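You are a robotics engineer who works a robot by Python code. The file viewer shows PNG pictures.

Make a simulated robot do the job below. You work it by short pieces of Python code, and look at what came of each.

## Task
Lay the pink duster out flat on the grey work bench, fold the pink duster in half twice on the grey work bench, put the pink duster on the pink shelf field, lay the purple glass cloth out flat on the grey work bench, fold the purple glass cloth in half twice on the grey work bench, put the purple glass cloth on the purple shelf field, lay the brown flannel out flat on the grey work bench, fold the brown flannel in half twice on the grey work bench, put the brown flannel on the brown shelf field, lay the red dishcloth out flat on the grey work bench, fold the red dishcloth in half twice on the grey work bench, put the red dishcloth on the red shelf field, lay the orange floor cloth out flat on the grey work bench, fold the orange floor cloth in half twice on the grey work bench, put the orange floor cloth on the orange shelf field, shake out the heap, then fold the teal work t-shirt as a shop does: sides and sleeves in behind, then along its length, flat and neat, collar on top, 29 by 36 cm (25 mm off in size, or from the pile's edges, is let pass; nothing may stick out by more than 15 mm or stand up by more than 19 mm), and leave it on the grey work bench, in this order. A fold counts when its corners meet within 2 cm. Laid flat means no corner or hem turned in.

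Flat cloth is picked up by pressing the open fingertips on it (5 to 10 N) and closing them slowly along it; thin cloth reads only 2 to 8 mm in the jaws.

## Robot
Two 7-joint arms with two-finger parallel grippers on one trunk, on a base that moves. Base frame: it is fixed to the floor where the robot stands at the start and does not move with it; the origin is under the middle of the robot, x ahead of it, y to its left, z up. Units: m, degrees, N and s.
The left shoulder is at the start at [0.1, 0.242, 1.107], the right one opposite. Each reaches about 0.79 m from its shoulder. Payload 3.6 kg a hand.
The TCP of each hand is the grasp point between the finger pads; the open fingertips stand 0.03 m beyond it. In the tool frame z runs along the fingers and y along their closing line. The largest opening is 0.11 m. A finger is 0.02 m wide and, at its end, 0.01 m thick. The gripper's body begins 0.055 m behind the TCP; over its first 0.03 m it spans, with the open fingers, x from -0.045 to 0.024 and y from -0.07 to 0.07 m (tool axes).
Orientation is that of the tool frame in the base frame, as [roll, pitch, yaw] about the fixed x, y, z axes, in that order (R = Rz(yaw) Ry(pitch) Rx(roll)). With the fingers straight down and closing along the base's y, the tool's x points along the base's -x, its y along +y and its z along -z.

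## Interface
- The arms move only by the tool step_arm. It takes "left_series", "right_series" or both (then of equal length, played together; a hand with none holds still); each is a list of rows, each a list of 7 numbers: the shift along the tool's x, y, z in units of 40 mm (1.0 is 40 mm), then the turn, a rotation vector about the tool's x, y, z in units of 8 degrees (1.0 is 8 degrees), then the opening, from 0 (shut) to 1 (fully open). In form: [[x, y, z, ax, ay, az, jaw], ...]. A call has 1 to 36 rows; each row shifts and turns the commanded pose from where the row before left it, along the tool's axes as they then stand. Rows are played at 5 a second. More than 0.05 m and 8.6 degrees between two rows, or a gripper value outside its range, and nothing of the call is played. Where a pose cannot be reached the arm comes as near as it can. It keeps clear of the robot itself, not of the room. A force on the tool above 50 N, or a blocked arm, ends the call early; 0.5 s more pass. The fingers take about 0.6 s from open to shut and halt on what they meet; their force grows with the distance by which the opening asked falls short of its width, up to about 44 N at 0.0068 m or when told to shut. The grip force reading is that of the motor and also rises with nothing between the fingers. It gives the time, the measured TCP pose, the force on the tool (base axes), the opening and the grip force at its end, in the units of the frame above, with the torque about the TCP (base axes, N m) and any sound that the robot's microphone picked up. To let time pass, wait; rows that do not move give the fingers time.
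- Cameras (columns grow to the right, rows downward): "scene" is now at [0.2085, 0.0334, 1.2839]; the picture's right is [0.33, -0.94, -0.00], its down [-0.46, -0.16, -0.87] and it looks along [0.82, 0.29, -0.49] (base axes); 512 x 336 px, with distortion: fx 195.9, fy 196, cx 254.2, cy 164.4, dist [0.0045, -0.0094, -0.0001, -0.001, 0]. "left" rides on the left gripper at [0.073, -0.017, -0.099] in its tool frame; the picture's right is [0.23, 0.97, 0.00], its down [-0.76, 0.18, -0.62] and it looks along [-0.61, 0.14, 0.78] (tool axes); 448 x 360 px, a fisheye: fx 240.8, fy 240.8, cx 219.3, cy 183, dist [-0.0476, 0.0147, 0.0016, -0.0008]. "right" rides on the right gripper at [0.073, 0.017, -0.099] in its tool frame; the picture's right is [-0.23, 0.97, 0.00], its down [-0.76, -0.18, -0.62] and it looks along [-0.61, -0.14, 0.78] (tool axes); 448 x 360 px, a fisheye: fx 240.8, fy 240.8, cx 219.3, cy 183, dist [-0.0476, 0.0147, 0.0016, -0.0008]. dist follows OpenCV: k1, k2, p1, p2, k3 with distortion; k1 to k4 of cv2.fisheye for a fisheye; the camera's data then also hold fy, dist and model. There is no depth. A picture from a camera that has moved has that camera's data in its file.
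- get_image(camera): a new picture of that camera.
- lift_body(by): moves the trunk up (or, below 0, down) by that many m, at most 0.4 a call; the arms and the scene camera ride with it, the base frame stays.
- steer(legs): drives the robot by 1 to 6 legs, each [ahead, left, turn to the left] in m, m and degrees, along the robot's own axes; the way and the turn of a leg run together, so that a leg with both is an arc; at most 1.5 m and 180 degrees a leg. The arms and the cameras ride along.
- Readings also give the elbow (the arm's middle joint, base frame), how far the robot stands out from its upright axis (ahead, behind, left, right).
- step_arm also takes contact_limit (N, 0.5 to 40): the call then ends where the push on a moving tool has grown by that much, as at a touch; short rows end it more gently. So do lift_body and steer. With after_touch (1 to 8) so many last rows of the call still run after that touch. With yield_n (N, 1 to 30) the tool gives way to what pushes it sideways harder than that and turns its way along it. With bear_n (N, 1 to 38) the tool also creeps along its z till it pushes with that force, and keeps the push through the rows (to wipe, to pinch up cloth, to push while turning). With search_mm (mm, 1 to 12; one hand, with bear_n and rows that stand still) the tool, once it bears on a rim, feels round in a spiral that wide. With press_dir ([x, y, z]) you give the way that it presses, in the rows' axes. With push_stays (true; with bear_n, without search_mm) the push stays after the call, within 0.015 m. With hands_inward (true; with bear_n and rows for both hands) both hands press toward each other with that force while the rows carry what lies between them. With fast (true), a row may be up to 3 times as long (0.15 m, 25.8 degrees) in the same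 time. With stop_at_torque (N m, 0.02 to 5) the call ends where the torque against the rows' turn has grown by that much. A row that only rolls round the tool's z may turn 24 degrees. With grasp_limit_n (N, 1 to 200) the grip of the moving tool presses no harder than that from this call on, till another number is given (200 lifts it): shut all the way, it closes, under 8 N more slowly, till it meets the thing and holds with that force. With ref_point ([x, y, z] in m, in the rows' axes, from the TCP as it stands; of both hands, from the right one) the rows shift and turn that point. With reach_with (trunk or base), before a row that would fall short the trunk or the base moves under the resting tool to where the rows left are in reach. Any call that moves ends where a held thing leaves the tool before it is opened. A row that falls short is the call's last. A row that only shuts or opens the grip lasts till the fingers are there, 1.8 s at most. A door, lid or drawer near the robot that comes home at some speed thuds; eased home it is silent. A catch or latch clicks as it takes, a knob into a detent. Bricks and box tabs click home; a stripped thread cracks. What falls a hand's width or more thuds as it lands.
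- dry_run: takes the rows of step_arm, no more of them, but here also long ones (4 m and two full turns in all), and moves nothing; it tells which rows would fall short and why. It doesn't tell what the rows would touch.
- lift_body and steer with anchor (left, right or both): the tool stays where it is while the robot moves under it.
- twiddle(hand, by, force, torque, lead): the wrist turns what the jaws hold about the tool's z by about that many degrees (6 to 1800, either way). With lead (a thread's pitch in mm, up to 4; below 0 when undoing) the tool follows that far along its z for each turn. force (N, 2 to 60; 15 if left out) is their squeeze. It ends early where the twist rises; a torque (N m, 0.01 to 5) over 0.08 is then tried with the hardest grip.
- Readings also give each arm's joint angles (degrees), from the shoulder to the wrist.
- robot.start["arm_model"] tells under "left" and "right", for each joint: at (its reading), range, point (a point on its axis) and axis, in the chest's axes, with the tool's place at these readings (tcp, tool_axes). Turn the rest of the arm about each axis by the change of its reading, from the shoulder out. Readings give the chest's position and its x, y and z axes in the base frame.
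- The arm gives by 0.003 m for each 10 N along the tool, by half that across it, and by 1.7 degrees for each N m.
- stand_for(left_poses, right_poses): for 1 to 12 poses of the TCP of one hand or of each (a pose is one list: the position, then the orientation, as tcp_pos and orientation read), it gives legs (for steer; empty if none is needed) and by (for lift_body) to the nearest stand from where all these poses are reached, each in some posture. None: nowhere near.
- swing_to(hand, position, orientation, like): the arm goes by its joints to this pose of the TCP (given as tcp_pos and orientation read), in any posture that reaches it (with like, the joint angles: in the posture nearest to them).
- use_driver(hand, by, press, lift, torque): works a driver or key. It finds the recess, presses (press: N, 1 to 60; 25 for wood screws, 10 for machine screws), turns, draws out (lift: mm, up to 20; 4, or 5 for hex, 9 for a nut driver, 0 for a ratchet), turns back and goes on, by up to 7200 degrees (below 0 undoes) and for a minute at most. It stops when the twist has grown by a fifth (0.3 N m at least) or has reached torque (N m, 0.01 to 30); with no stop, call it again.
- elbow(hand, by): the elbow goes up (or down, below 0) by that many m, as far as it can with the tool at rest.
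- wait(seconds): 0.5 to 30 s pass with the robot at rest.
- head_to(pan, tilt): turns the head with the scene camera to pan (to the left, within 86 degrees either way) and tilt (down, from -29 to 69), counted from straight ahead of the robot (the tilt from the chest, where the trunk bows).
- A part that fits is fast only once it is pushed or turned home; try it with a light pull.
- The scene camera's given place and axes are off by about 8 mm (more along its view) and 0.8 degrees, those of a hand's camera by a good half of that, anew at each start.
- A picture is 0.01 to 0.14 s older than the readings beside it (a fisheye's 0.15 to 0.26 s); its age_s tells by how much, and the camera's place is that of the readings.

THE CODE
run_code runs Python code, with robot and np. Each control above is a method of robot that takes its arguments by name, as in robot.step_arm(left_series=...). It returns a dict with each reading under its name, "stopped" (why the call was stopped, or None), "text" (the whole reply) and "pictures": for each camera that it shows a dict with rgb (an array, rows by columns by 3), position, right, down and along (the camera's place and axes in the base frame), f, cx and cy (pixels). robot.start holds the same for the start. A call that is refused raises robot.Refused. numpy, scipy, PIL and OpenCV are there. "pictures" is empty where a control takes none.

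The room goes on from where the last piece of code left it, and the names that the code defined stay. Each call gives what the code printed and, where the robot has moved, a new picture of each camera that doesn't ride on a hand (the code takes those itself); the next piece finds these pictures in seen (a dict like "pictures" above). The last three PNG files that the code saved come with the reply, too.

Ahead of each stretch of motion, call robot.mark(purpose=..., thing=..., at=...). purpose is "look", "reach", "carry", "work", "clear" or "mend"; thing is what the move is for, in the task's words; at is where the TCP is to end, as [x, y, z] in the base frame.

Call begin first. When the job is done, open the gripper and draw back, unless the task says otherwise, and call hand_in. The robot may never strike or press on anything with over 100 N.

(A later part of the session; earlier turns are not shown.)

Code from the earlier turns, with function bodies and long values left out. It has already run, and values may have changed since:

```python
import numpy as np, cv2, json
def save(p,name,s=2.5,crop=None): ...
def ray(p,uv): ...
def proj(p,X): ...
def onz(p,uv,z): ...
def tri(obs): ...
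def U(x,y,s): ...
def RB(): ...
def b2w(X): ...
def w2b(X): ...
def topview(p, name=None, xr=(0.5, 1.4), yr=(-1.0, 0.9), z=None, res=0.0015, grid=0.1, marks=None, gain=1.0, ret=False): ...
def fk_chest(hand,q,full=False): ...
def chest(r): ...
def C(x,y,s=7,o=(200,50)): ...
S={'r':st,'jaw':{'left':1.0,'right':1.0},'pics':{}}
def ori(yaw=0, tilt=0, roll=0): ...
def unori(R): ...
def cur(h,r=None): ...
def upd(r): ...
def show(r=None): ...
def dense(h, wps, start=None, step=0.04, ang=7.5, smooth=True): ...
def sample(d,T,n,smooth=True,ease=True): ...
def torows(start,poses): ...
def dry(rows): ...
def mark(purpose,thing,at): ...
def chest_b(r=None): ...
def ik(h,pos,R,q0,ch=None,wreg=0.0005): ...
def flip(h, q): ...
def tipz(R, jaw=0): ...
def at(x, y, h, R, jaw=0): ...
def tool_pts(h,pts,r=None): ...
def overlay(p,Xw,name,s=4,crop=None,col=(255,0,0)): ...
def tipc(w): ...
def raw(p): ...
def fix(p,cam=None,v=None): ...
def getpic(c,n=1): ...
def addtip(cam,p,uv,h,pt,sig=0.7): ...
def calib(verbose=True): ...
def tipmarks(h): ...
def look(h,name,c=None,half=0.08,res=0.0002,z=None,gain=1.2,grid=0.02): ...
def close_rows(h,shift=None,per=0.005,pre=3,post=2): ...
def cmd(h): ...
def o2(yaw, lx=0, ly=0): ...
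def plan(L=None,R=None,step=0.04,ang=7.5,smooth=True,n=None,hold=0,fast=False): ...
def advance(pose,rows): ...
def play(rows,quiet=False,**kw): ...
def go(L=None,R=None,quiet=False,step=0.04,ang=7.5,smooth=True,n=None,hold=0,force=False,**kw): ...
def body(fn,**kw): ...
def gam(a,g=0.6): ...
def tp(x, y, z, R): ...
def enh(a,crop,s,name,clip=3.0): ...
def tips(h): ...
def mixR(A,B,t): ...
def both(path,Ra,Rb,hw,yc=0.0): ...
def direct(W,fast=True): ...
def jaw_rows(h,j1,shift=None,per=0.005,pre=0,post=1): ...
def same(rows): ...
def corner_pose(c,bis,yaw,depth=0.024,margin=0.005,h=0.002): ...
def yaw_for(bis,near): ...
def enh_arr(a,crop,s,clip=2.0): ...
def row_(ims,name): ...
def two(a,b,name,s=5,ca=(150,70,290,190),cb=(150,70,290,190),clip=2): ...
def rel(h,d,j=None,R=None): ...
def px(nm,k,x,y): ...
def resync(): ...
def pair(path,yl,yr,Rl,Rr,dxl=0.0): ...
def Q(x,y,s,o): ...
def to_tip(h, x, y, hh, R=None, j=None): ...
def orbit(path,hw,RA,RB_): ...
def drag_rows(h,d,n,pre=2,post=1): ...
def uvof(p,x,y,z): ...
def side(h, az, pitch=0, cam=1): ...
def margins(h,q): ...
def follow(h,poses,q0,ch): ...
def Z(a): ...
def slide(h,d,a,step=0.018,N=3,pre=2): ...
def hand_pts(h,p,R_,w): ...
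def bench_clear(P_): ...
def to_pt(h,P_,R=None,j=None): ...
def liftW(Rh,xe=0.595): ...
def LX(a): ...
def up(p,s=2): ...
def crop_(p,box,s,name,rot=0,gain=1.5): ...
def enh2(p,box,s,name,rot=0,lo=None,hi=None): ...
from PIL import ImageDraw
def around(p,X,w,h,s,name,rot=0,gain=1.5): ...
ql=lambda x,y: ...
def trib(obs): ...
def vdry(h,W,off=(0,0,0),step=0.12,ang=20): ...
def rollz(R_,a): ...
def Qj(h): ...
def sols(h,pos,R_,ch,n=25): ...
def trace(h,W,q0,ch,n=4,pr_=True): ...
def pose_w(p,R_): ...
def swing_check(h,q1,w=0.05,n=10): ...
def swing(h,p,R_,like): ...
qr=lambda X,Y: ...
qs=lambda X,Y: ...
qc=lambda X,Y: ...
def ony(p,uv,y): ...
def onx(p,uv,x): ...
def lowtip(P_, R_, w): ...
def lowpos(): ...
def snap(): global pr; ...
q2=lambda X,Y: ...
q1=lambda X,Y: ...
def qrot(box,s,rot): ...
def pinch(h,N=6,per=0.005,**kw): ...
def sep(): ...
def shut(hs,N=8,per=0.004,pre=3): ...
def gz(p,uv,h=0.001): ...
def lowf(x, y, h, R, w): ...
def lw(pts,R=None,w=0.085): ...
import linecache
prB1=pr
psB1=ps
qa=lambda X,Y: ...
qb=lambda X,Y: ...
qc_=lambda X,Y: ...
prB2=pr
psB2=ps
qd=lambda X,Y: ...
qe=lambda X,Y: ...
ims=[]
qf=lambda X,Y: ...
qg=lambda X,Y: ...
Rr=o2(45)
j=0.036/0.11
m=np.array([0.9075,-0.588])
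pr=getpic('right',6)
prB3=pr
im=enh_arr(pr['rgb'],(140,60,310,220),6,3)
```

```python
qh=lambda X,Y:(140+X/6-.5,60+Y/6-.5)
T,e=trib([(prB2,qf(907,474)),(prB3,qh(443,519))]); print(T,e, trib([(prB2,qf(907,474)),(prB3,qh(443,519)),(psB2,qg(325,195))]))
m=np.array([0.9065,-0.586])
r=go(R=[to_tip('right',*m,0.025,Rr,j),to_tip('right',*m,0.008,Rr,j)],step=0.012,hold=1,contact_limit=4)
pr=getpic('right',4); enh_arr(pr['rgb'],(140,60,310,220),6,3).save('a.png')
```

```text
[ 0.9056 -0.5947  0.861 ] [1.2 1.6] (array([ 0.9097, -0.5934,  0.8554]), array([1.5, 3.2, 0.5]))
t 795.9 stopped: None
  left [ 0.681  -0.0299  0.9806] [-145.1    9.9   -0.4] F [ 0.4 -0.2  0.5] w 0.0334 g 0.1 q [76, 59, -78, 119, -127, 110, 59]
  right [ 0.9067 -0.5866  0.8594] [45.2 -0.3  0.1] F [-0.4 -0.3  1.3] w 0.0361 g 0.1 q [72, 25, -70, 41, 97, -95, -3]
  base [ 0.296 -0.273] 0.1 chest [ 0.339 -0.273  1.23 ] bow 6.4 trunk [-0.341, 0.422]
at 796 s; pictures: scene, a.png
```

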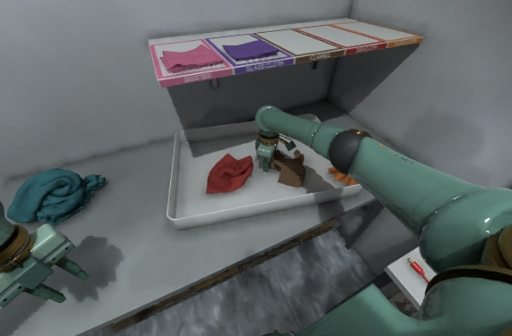

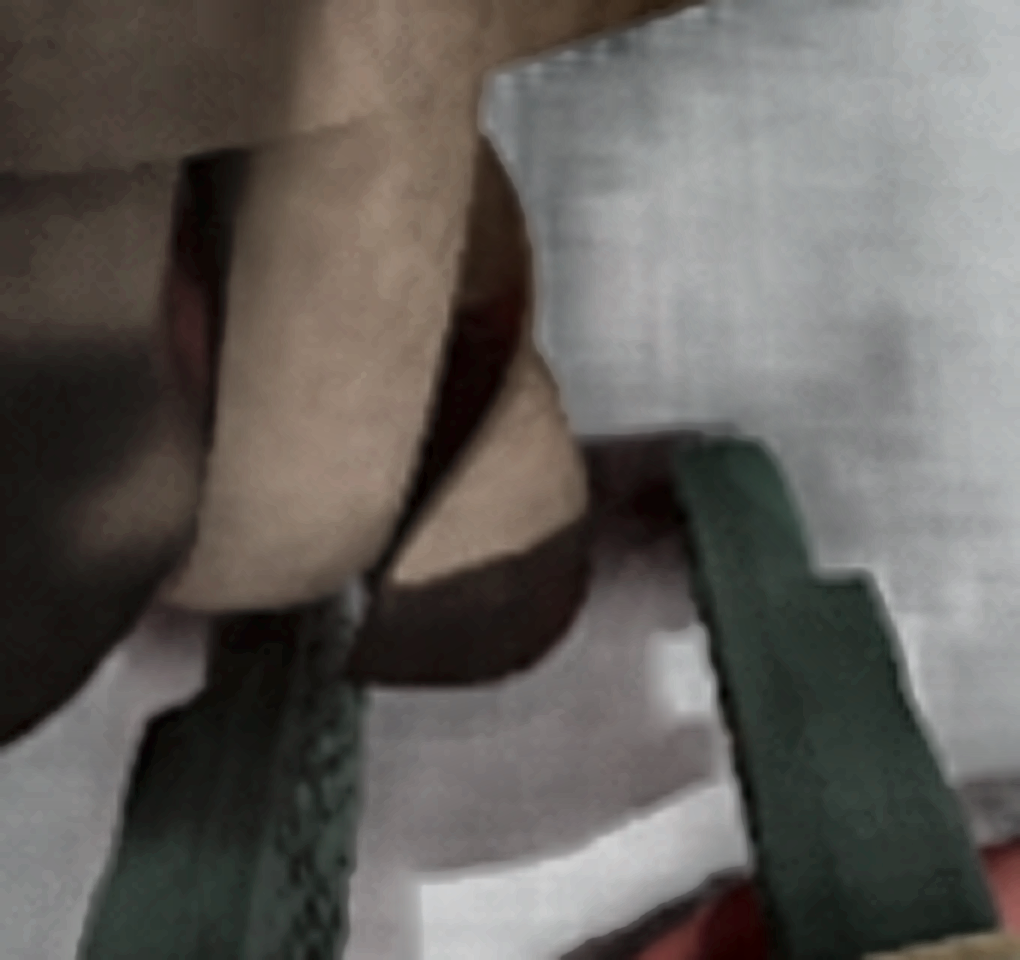

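```python
play({'right':close_rows('right',per=0.006,pre=0,post=2)})
pr=getpic('right',3); a=enh_arr(pr['rgb'],(140,60,310,220),5,3)
mark('carry','brown flannel',at(0.84,-0.57,0.10,Rr))
r=go(R=[rel('right',[0.004,0.006,0.02]),(at(0.90,-0.565,0.075,Rr),Rr,0)],step=0.025,hold=1,contact_limit=4)
pr=getpic('right',3); row_([a,enh_arr(pr['rgb'],(110,20,340,220),4,3)],'a.png')
ps=getpic('scene',3); crop_(ps,(220,110,340,210),7,'b.png',gain=1.5)
```

```text
t 798.6 stopped: None
  left [ 0.681  -0.0299  0.9806] [-145.1    9.9   -0.4] F [-0.3 -0.8 -0.4] w 0.0334 g 0.0 q [76, 59, -78, 119, -127, 110, 59]
  right [ 0.9071 -0.5866  0.8592] [45.1 -0.   0.2] F [ 0.1 -0.3  0.1] w 0.0019 g 43.5 q [72, 25, -69, 41, 97, -95, -3]
  base [ 0.296 -0.273] 0.1 chest [ 0.339 -0.273  1.23 ] bow 6.4 trunk [-0.341, 0.422]
t 802.2 stopped: None
  left [ 0.681  -0.0299  0.9806] [-145.1    9.9   -0.4] F [-0.2  0.4 -1. ] w 0.0334 g 0.2 q [77, 59, -78, 119, -127, 110, 59]
  right [ 0.8995 -0.5655  0.925 ] [45.1 -0.1  0.2] F [ 0.2 -0.1  0.4] w 0.0019 g 44.0 q [76, 32, -71, 57, 105, -106, 12]
  base [ 0.296 -0.273] 0.1 chest [ 0.34  -0.273  1.228] bow 6.5 trunk [-0.341, 0.422]
at 802 s; pictures: scene, a.png, b.png
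```

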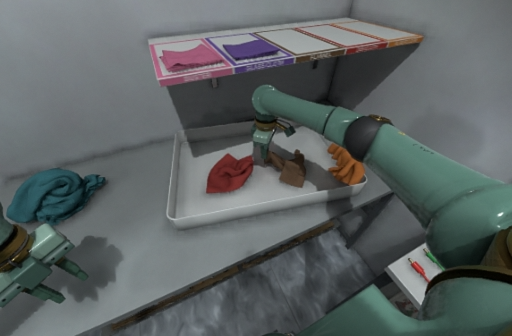

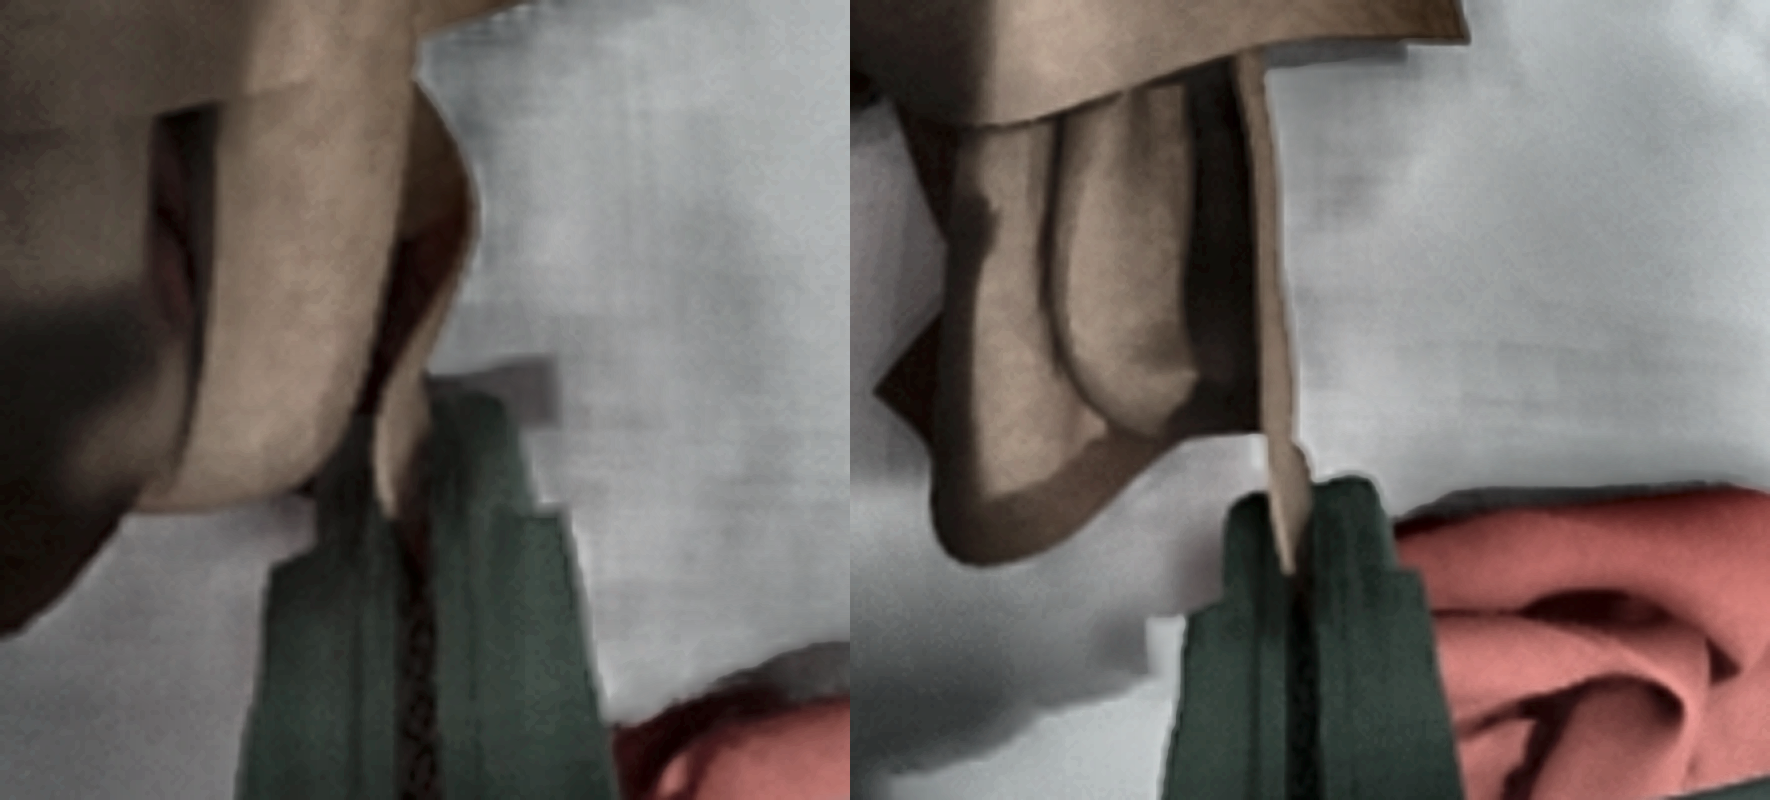

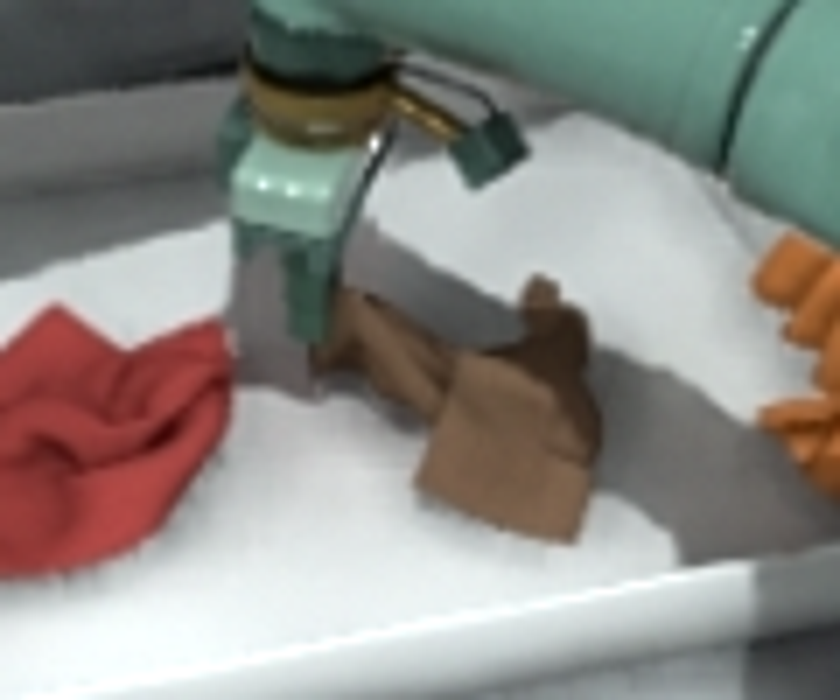

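```python
mark('carry','brown flannel',(0.74,-0.52,1.30))
RL=ori(262,40)
r=go(R=[(tp(0.84,-0.58,0.897,o2(55)),o2(55),0),(tp(0.80,-0.595,0.93,o2(70)),o2(70),0),(tp(0.79,-0.61,1.02,o2(100)),o2(100),0),(tp(0.785,-0.615,1.15,o2(140,4)),o2(140,4),0)],
     L=[(np.array([0.68,-0.08,0.98]),ori(225,15),0.3),(np.array([0.69,-0.12,0.98]),ori(238,25),0.3),(np.array([0.70,-0.16,0.98]),ori(250,33),0.35),(np.array([0.70,-0.19,0.98]),RL,0.4)],step=0.035,hold=1)
ps=getpic('scene',2); crop_(ps,(150,0,400,250),4,'a.png',gain=1.4)
```

```text
t 806.0 stopped: None
  left [ 0.6994 -0.1902  0.9803] [-98.2  39.8   0.3] F [-0.3  0.5  0.9] w 0.0444 g 0.0 q [52, 42, -54, 115, -119, 88, 115]
  right [ 0.7807 -0.6151  1.1816] [140.2  -3.3  -2.3] F [-0.9  0.9 -0.4] w 0.0019 g 44.3 q [104, 57, -72, 96, 149, -142, -46]
  base [ 0.296 -0.273] 0.1 chest [ 0.34  -0.274  1.226] bow 6.6 trunk [-0.341, 0.422]
at 806 s; pictures: scene, a.png
```

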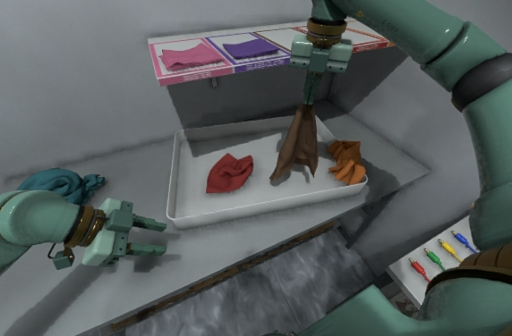

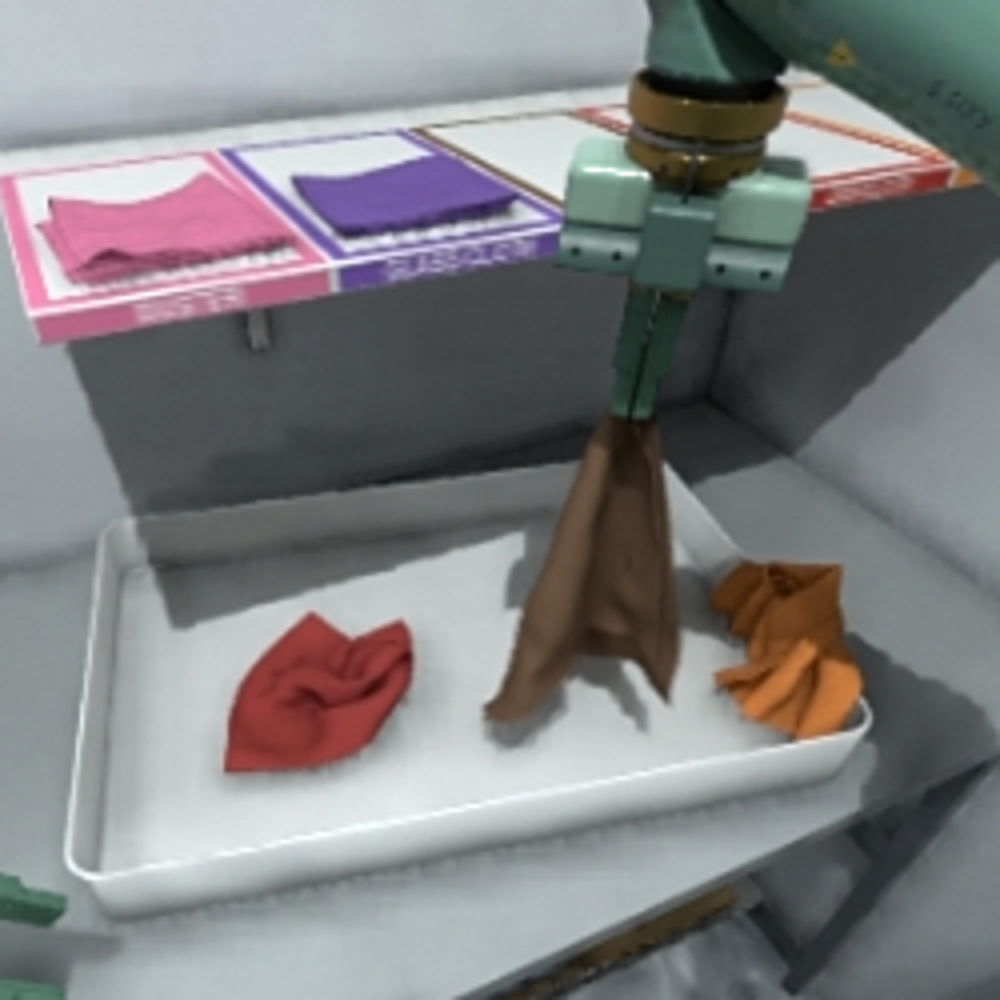

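```python
body('lift_body',by=0.125)
Rr=o2(232,8,8); RL=ori(268,58)
W=dict(R=[(tp(0.76,-0.57,1.28,o2(185,6,4)),o2(185,6,4),0),(tp(0.73,-0.50,1.285,Rr),Rr,0)],L=[(np.array([0.70,-0.21,1.09]),ori(265,48),0.4),(tp(0.69,-0.265,1.05,RL),RL,0.45)])
mark('reach','brown flannel',[0.69,-0.40,1.05])
go(**W,step=0.02,ang=5,hold=6)
ps=getpic('scene',4); pl=getpic('left',4); pr=getpic('right',4)
crop_(ps,(150,0,400,250),4,'a.png',gain=1.4)
row_([crop_(pl,(0,0,448,360),2,None,rot=180,gain=1.5),crop_(pr,(0,0,448,360),2,None,gain=1.5)],'b.png')
```

```text
t 816.3 stopped: None
  left [ 0.6913 -0.2398  1.0657] [-91.9  58.2   0. ] F [-0.4  0.2  0.5] w 0.0484 g 0.1 q [35, 34, -49, 106, -110, 69, 110]
  right [ 0.7254 -0.5045  1.3162] [-128.   -11.3    1.2] F [ 0.1 -0.6  0.5] w 0.0019 g 43.9 q [90, 49, -58, 108, 149, -139, -119]
  base [ 0.296 -0.273] 0.1 chest [ 0.313 -0.274  1.352] bow 2.3 trunk [-0.466, 0.297]
at 818 s; pictures: scene, a.png, b.png
```

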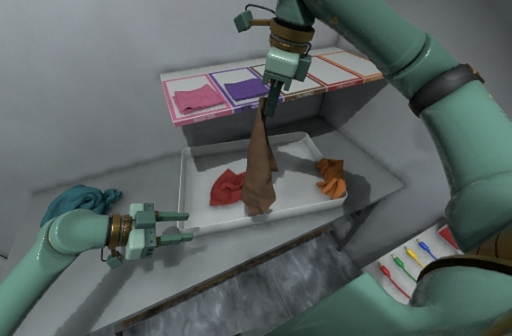

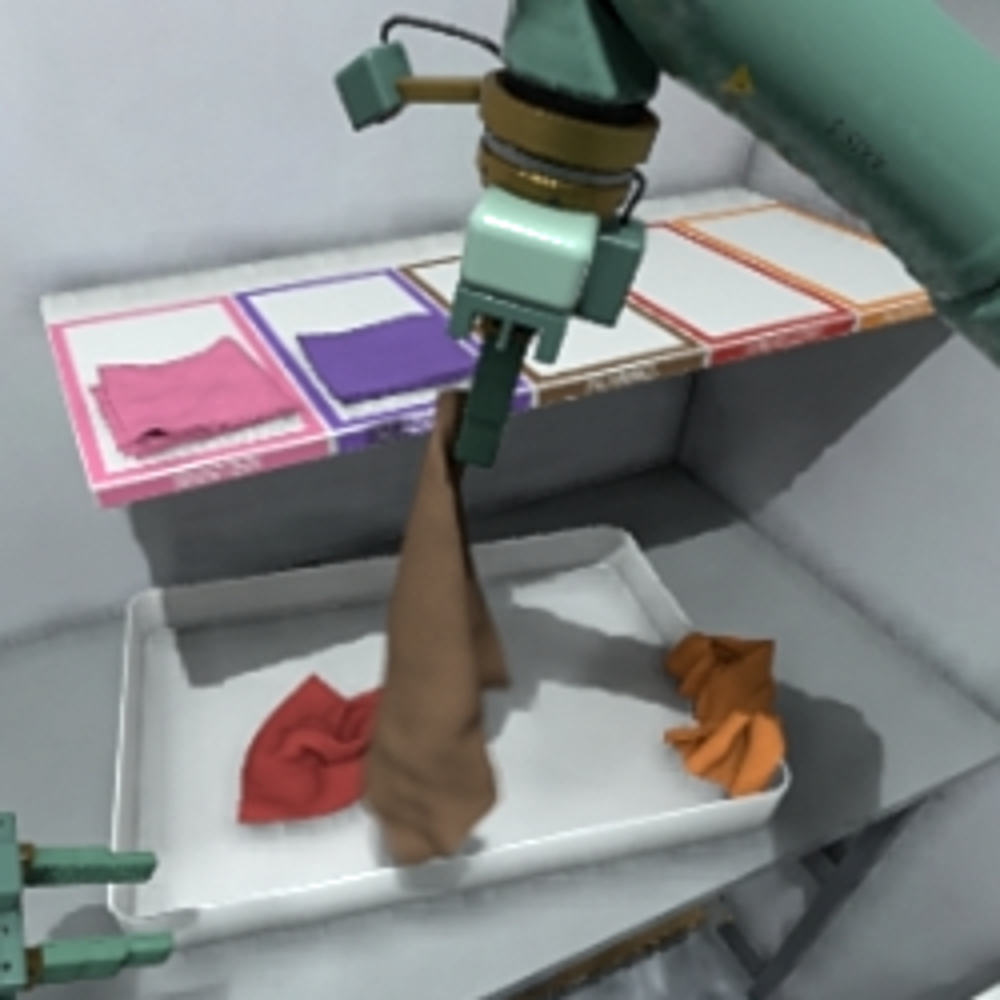

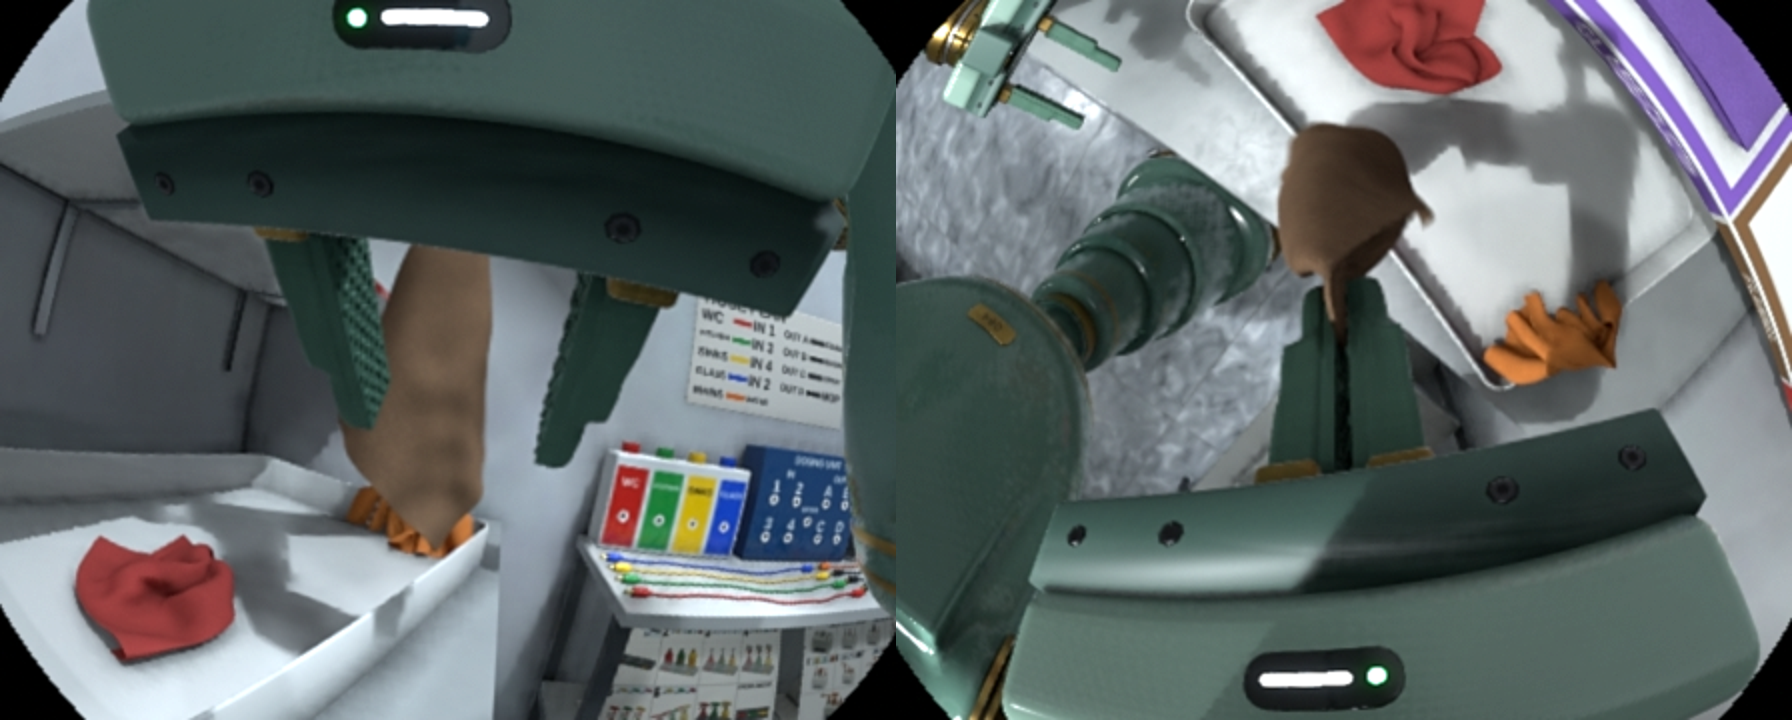

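```python
ps=getpic('scene',5); pl=getpic('left',5); pr=getpic('right',5); H1=(ps,pl,pr)
row_([enh_arr(ps['rgb'],(230,90,300,225),8,3),enh_arr(pl['rgb'],(190,70,300,250),6,3).rotate(180)],'a.png')
enh_arr(pr['rgb'],(170,45,290,180),8,3).save('b.png')
```

```text
at 819 s; pictures: a.png, b.png
```

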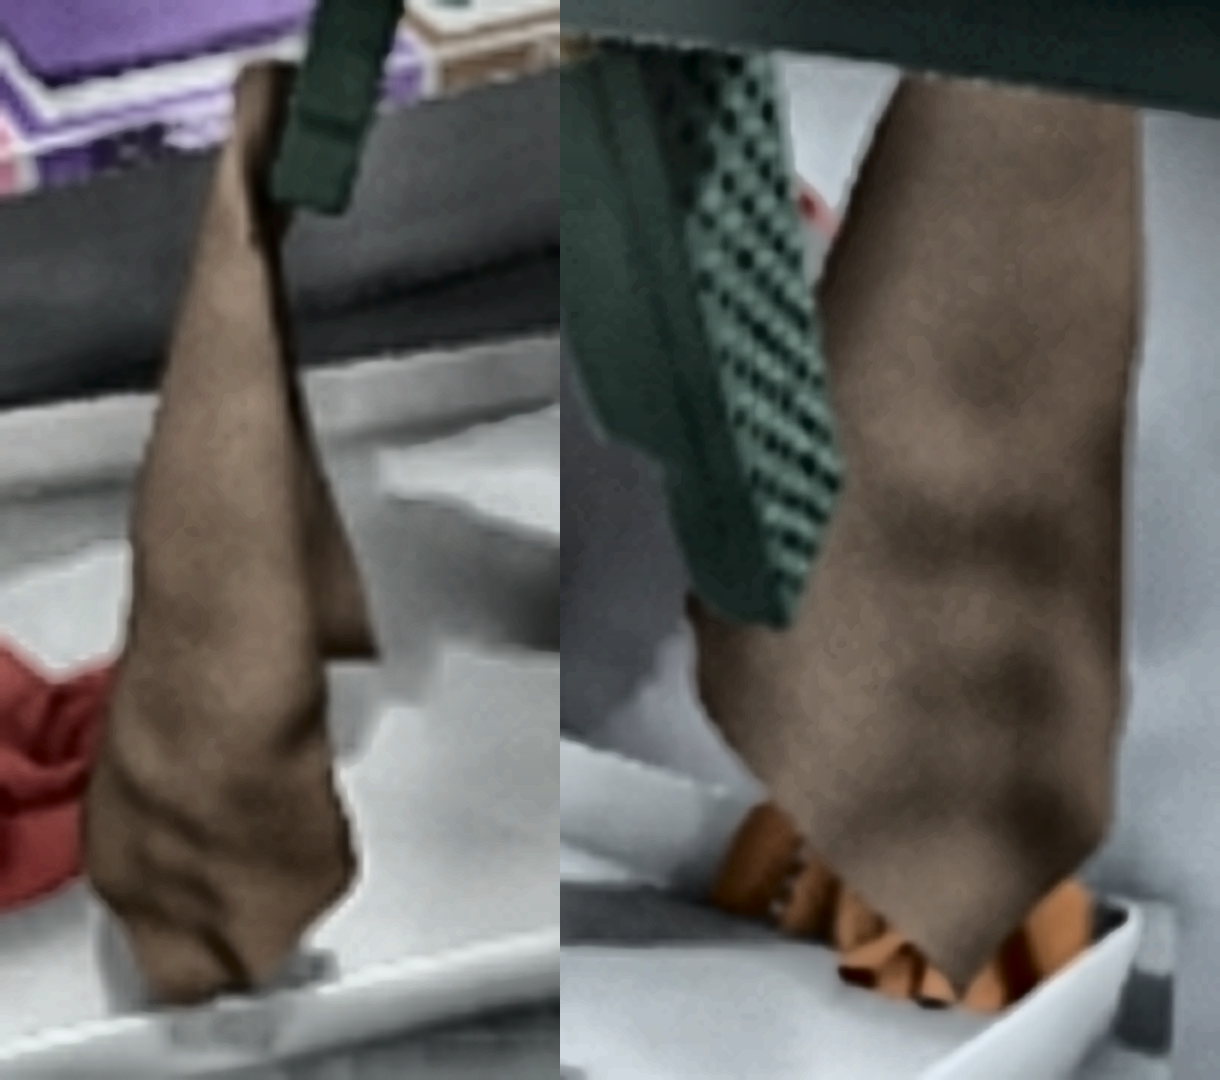

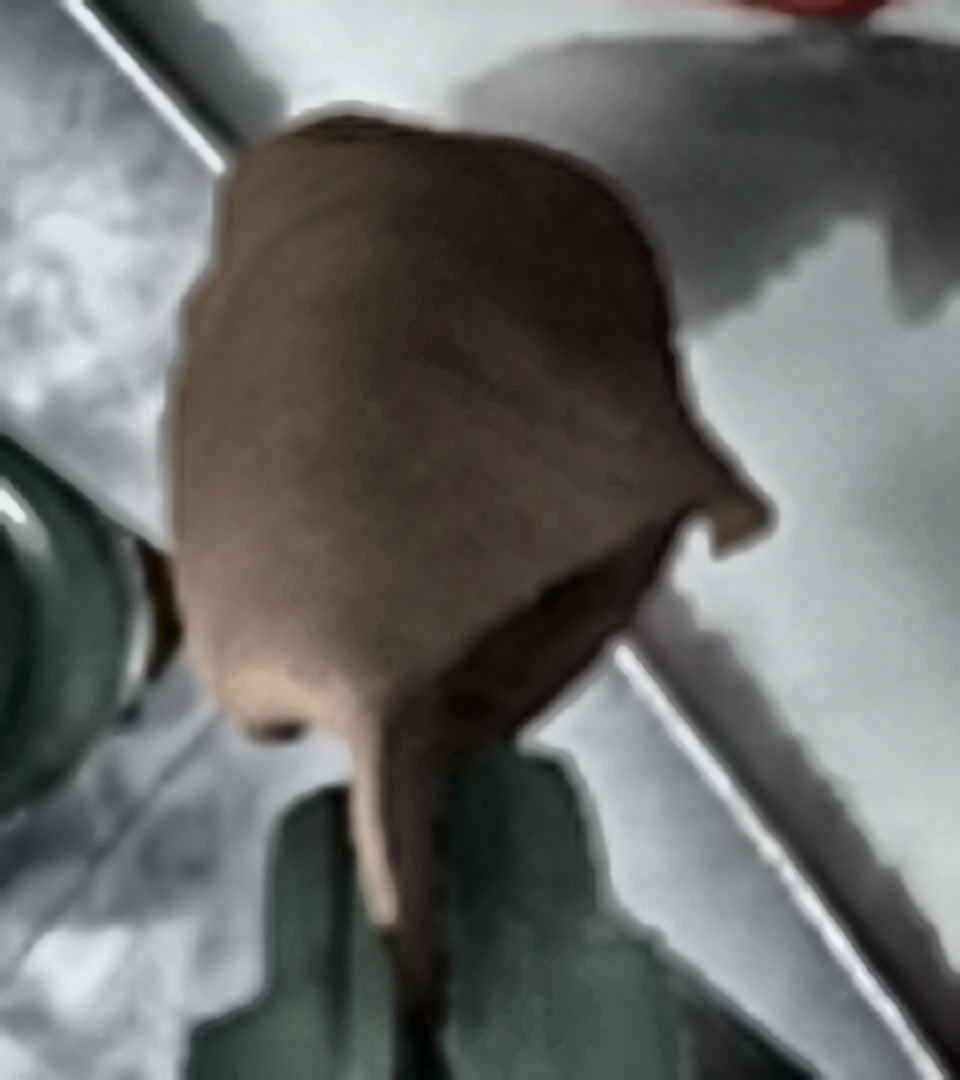

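```python
print(trib([(ps,(230+382/8-.5,90+660/8-.5)),(pr,(170+775/8-.5,45+520/8-.5))]),trib([(ps,(230+382/8-.5,90+660/8-.5)),(pr,(170+718/8-.5,45+557/8-.5))]),
 trib([(ps,(230+382/8-.5,90+660/8-.5)),(pl,(300-(688-560)/6-.5,250-595/6-.5))]))
print('bottom',trib([(ps,(230+190/8-.5,90+1000/8-.5)),(pl,(300-(965-560)/6-.5,250-985/6-.5))]), tips('right'))
print([l for l in S['r']['text'].split('\n') if 'allow' in l])
for pos in((0.70,-0.45,1.27),(0.66,-0.40,1.27),(0.66,-0.33,1.26),(0.62,-0.36,1.26)):
    for yaw in(290,305,320,335):
        R_=o2(yaw,10,10); Rm=o2((yaw+232)/2,9,9)
        t=vdry('right',[(tp(*((tips('right')+pos)/2),Rm),Rm,0),(tp(*pos,R_),R_,0)])
        print(pos,yaw,t[:110])
        if 'every' not in t: break
```

```text
(array([ 0.7651, -0.5599,  1.0374]), array([0.3, 0.5])) (array([ 0.7524, -0.5518,  1.0539]), array([0.1, 0.1])) (array([ 0.8121, -0.577 ,  1.0082]), array([ 5.8, 10.3]))
bottom (array([ 0.7043, -0.4454,  0.9524]), array([0.2, 0.5])) [ 0.72954849 -0.50021994  1.28678801]
["left joints allow a turn about the tool's z of: [280.0, -90.0]", "right joints allow a turn about the tool's z of: [340.0, -70.0]"]
(0.7, -0.45, 1.27) 290 every row is in reach
(0.7, -0.45, 1.27) 305 every row is in reach
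(0.7, -0.45, 1.27) 320 every row is in reach
(0.7, -0.45, 1.27) 335 right hand would fall short: row 5, 6 (row 5: joint 5, 6, 7 at its end (1 is at the shoulder); short by 0.003 
(0.66, -0.4, 1.27) 290 every row is in reach
(0.66, -0.4, 1.27) 305 every row is in reach
(0.66, -0.4, 1.27) 320 every row is in reach
(0.66, -0.4, 1.27) 335 right hand would fall short: row 6 (row 6: joint 5, 6, 7 at its end (1 is at the shoulder); short by 0.002 m a
(0.66, -0.33, 1.26) 290 every row is in reach
(0.66, -0.33, 1.26) 305 every row is in reach
(0.66, -0.33, 1.26) 320 every row is in reach
(0.66, -0.33, 1.26) 335 every row is in reach
(0.62, -0.36, 1.26) 290 every row is in reach
(0.62, -0.36, 1.26) 305 every row is in reach
(0.62, -0.36, 1.26) 320 every row is in reach
(0.62, -0.36, 1.26) 335 every row is in reach
at 819 s; pictures: scene
```

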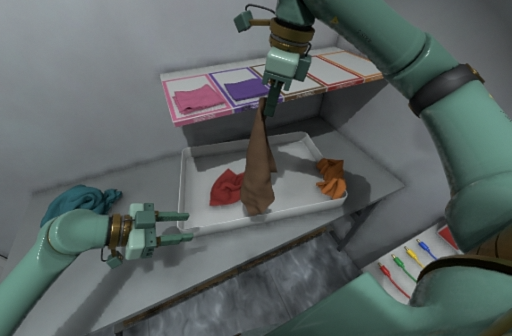

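```python
Rr=o2(333,10,10); RL=ori(238,74)
W=dict(R=[(tp(0.69,-0.43,1.28,o2(282,9,9)),o2(282,9,9),0),(tp(0.64,-0.36,1.275,Rr),Rr,0)],L=[(tp(0.72,-0.235,1.045,ori(254,66)),ori(254,66),0.45),(tp(0.745,-0.215,1.04,RL),RL,0.45)])
mark('reach','brown flannel',[0.70,-0.29,1.04])
go(**W,step=0.02,ang=5,hold=8); body('head_to',pan=-5,tilt=52)
ps=getpic('scene',5); pl=getpic('left',5); pr=getpic('right',5); H1=(ps,pl,pr)
crop_(ps,(130,60,380,336),4,'a.png',gain=1.4)
row_([crop_(pl,(0,0,448,360),2,None,rot=180,gain=1.5),crop_(pr,(0,0,448,360),2,None,gain=1.5)],'b.png')
```

```text
t 824.4 stopped: None
  left [ 0.7607 -0.1903  1.0471] [-121.    74.4   -0.9] F [-0.8  0.1  0.7] w 0.0484 g 0.0 q [58, 18, -64, 41, -90, 119, 32]
  right [ 0.6347 -0.3653  1.3061] [-27.6   4.4  13.9] F [ 1.  -0.4 -0.3] w 0.0019 g 44.7 q [83, 27, -50, 126, 157, -153, -174]
  base [ 0.296 -0.273] 0.1 chest [ 0.314 -0.271  1.354] bow 2.3 trunk [-0.466, 0.297]
at 826 s; pictures: scene, a.png, b.png
```

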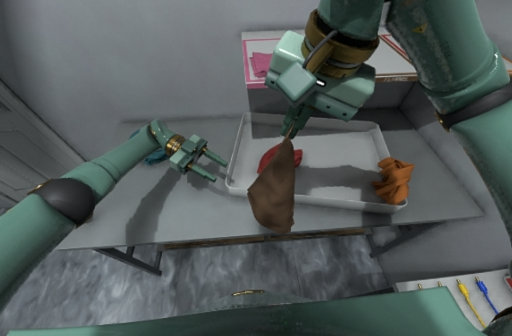

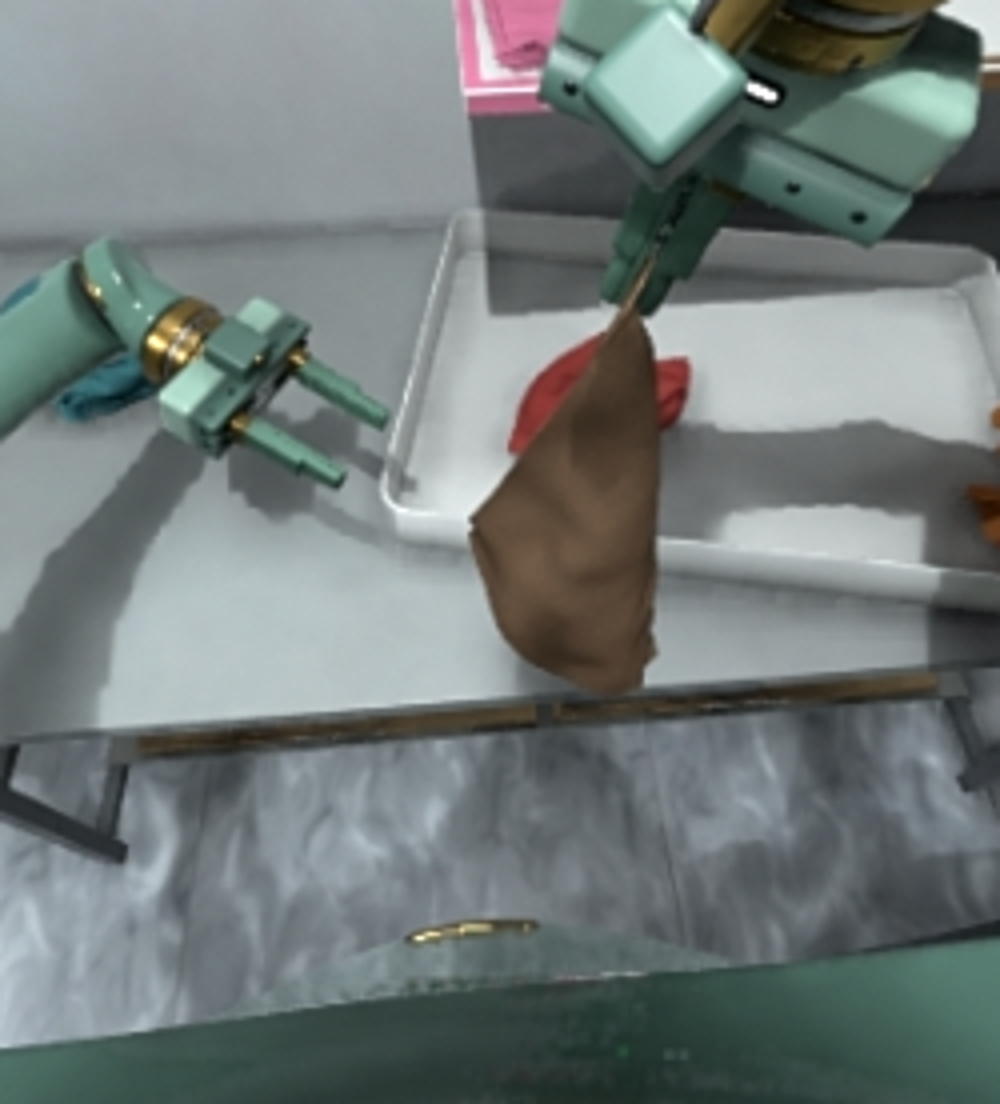

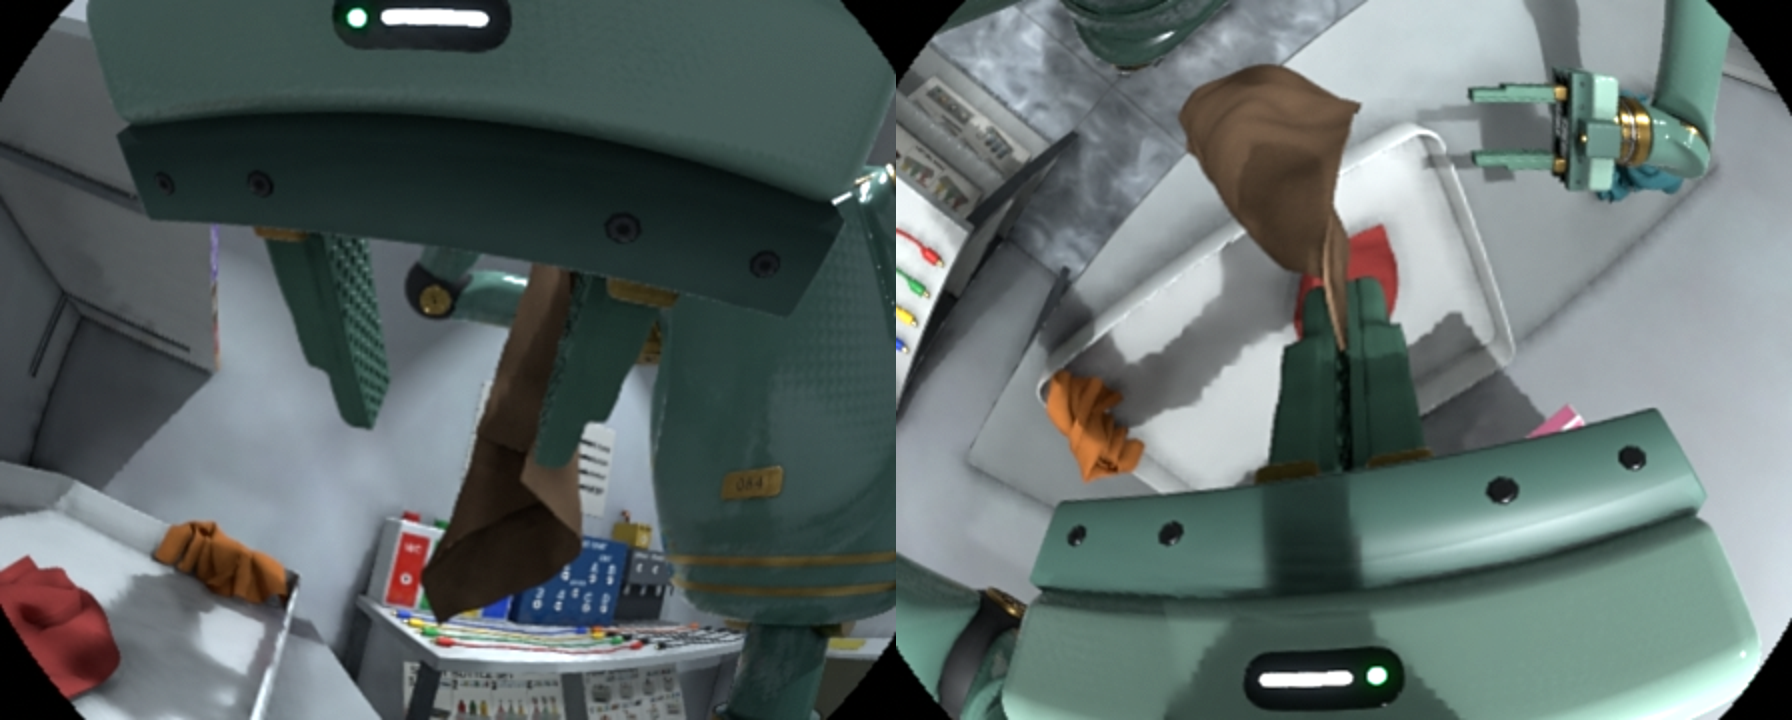

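```python
ps=getpic('scene',6); pl=getpic('left',6); pr=getpic('right',6); H1=(ps,pl,pr)
row_([enh_arr(ps['rgb'],(235,165,285,225),12,3),enh_arr(pl['rgb'],(150,80,210,150),10,3).rotate(180),enh_arr(pr['rgb'],(190,25,250,95),10,3)],'a.png')
o=[(ps,(130+471/4-.5,60+523/4-.5)),(pr,((1361-896)/2-.5,104/2-.5)),(pl,(448-520/2-.5,360-480/2-.5))]
print(trib(o),trib(o[:2]),tips('right'))
```

```text
(array([ 0.6714, -0.2833,  1.0418]), array([1.8, 3. , 1.4])) (array([ 0.6573, -0.2853,  1.0738]), array([0.2, 0.4])) [ 0.64003214 -0.35992259  1.27706433]
at 826 s; pictures: a.png
```

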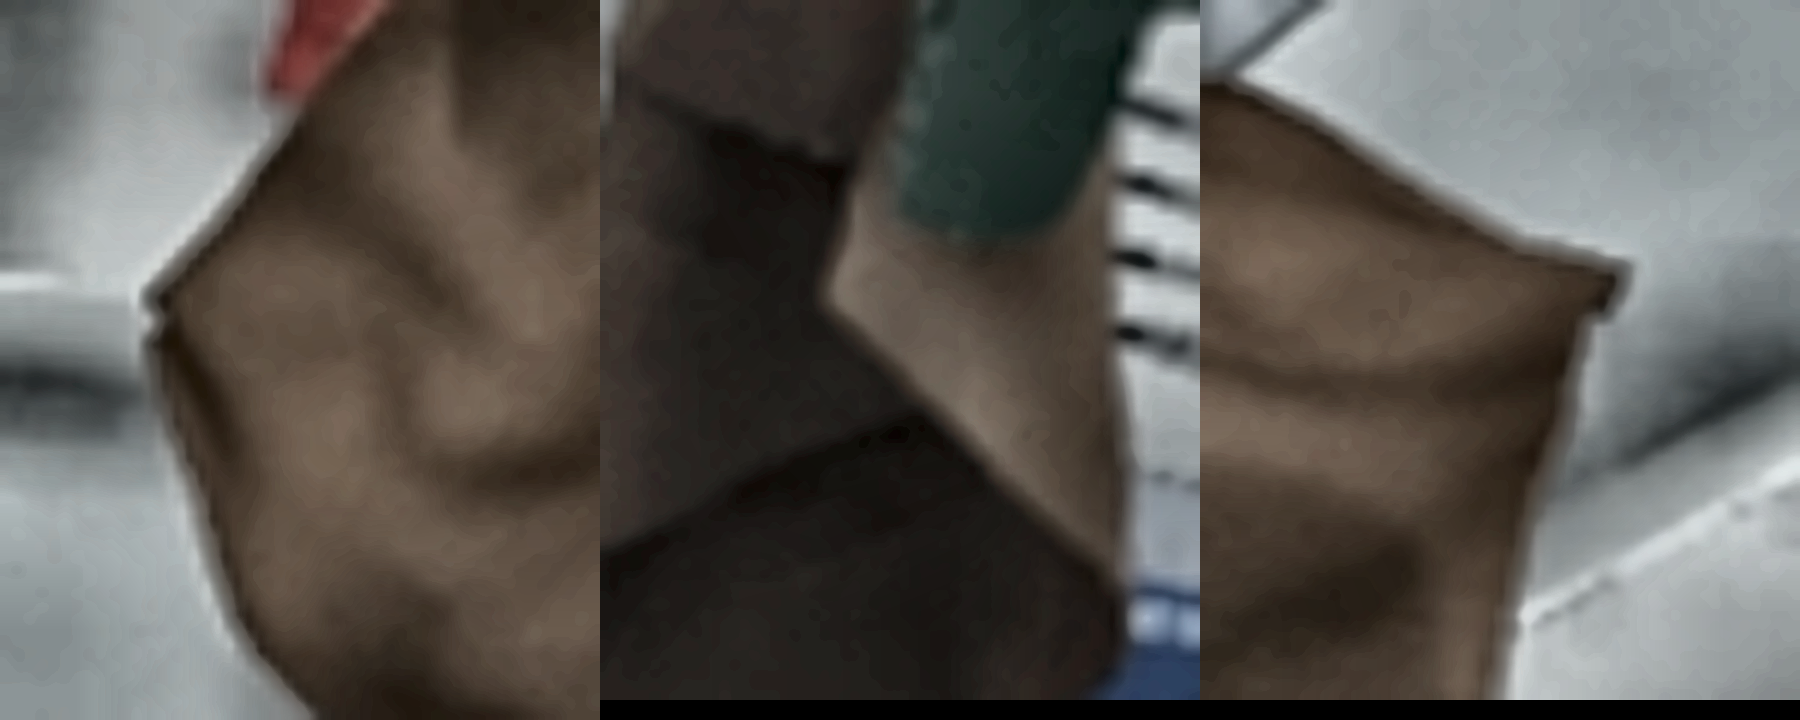

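```python
fs=lambda X,Y:(235+X/12-.5,165+Y/12-.5); fl=lambda X,Y:(210-(X-600)/10-.5,150-Y/10-.5); fr=lambda X,Y:(190+(X-1200)/10-.5,25+Y/10-.5)
print(trib([(ps,fs(143,297)),(pl,fl(820,298)),(pr,fr(1608,320))]),trib([(ps,fs(143,297)),(pl,fl(820,298)),(pr,fr(1632,262))]))
print(trib([(ps,fs(143,297)),(pl,fl(820,298))]),trib([(pl,fl(820,298)),(pr,fr(1608,320))]))
print('lower hem',trib([(ps,fs(240,640)),(pl,fl(1120,590))]),trib([(pr,fr(1240,80)),(pl,fl(1120,590))]))
print(w2b(pl['position']),w2b(ps['position']),w2b(pr['position']))
```

```text
(array([ 0.6738, -0.2851,  1.0422]), array([1.7, 2.8, 1.9])) (array([ 0.6725, -0.2815,  1.0421]), array([2.3, 1.8, 3.7]))
(array([ 0.6758, -0.2827,  1.0417]), array([1.2, 3.1])) (array([ 0.6712, -0.2868,  1.0414]), array([1.2, 0.8]))
lower hem (array([ 0.6079, -0.3001,  1.0189]), array([0.7, 1.4])) (array([ 0.6085, -0.3017,  1.0194]), array([0.1, 0.1]))
[ 0.80430121 -0.08767223  1.00483394] [ 0.40704521 -0.28189205  1.4988804 ] [ 0.55569101 -0.33237545  1.39963719]
at 826 s; pictures: none, as the robot has not moved
```

```python
G=np.array([0.653,-0.292,1.0415])
for az in(222,228,234,238):
    RL=ori(az,73); d=RL[:,2]
    Lw=[to_pt('left',G-0.06*d+np.array([0.004,-0.003,0]),RL,0.55),to_pt('left',G,RL,0.55)]
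    t=dry(plan(L=Lw,step=0.022)); print(az,t[:120])
    if 'every' in t: break
mark('reach','brown flannel',tp(*G,RL))
go(L=Lw,step=0.022,hold=1)
ps=getpic('scene',4); pl=getpic('left',4); pr=getpic('right',4)
row_([enh_arr(ps['rgb'],(225,160,285,220),10,3),enh_arr(pl['rgb'],(140,60,320,220),4,3).rotate(180),enh_arr(pr['rgb'],(190,20,270,100),8,3)],'a.png')
```

```text
222 every row is in reach
t 827.4 stopped: None
  left [ 0.6733 -0.2746  1.0536] [-137.6   73.4   -0.2] F [ 0.2 -0.2 -0.3] w 0.0603 g 0.0 q [54, 14, -68, 60, -93, 114, 42]
  right [ 0.6348 -0.3652  1.3061] [-27.6   4.4  13.9] F [-1.  -1.1  0.8] w 0.0019 g 43.1 q [83, 27, -50, 126, 157, -153, -174]
  base [ 0.296 -0.273] 0.1 chest [ 0.314 -0.271  1.354] bow 2.3 trunk [-0.466, 0.297]
at 828 s; pictures: scene, a.png
```

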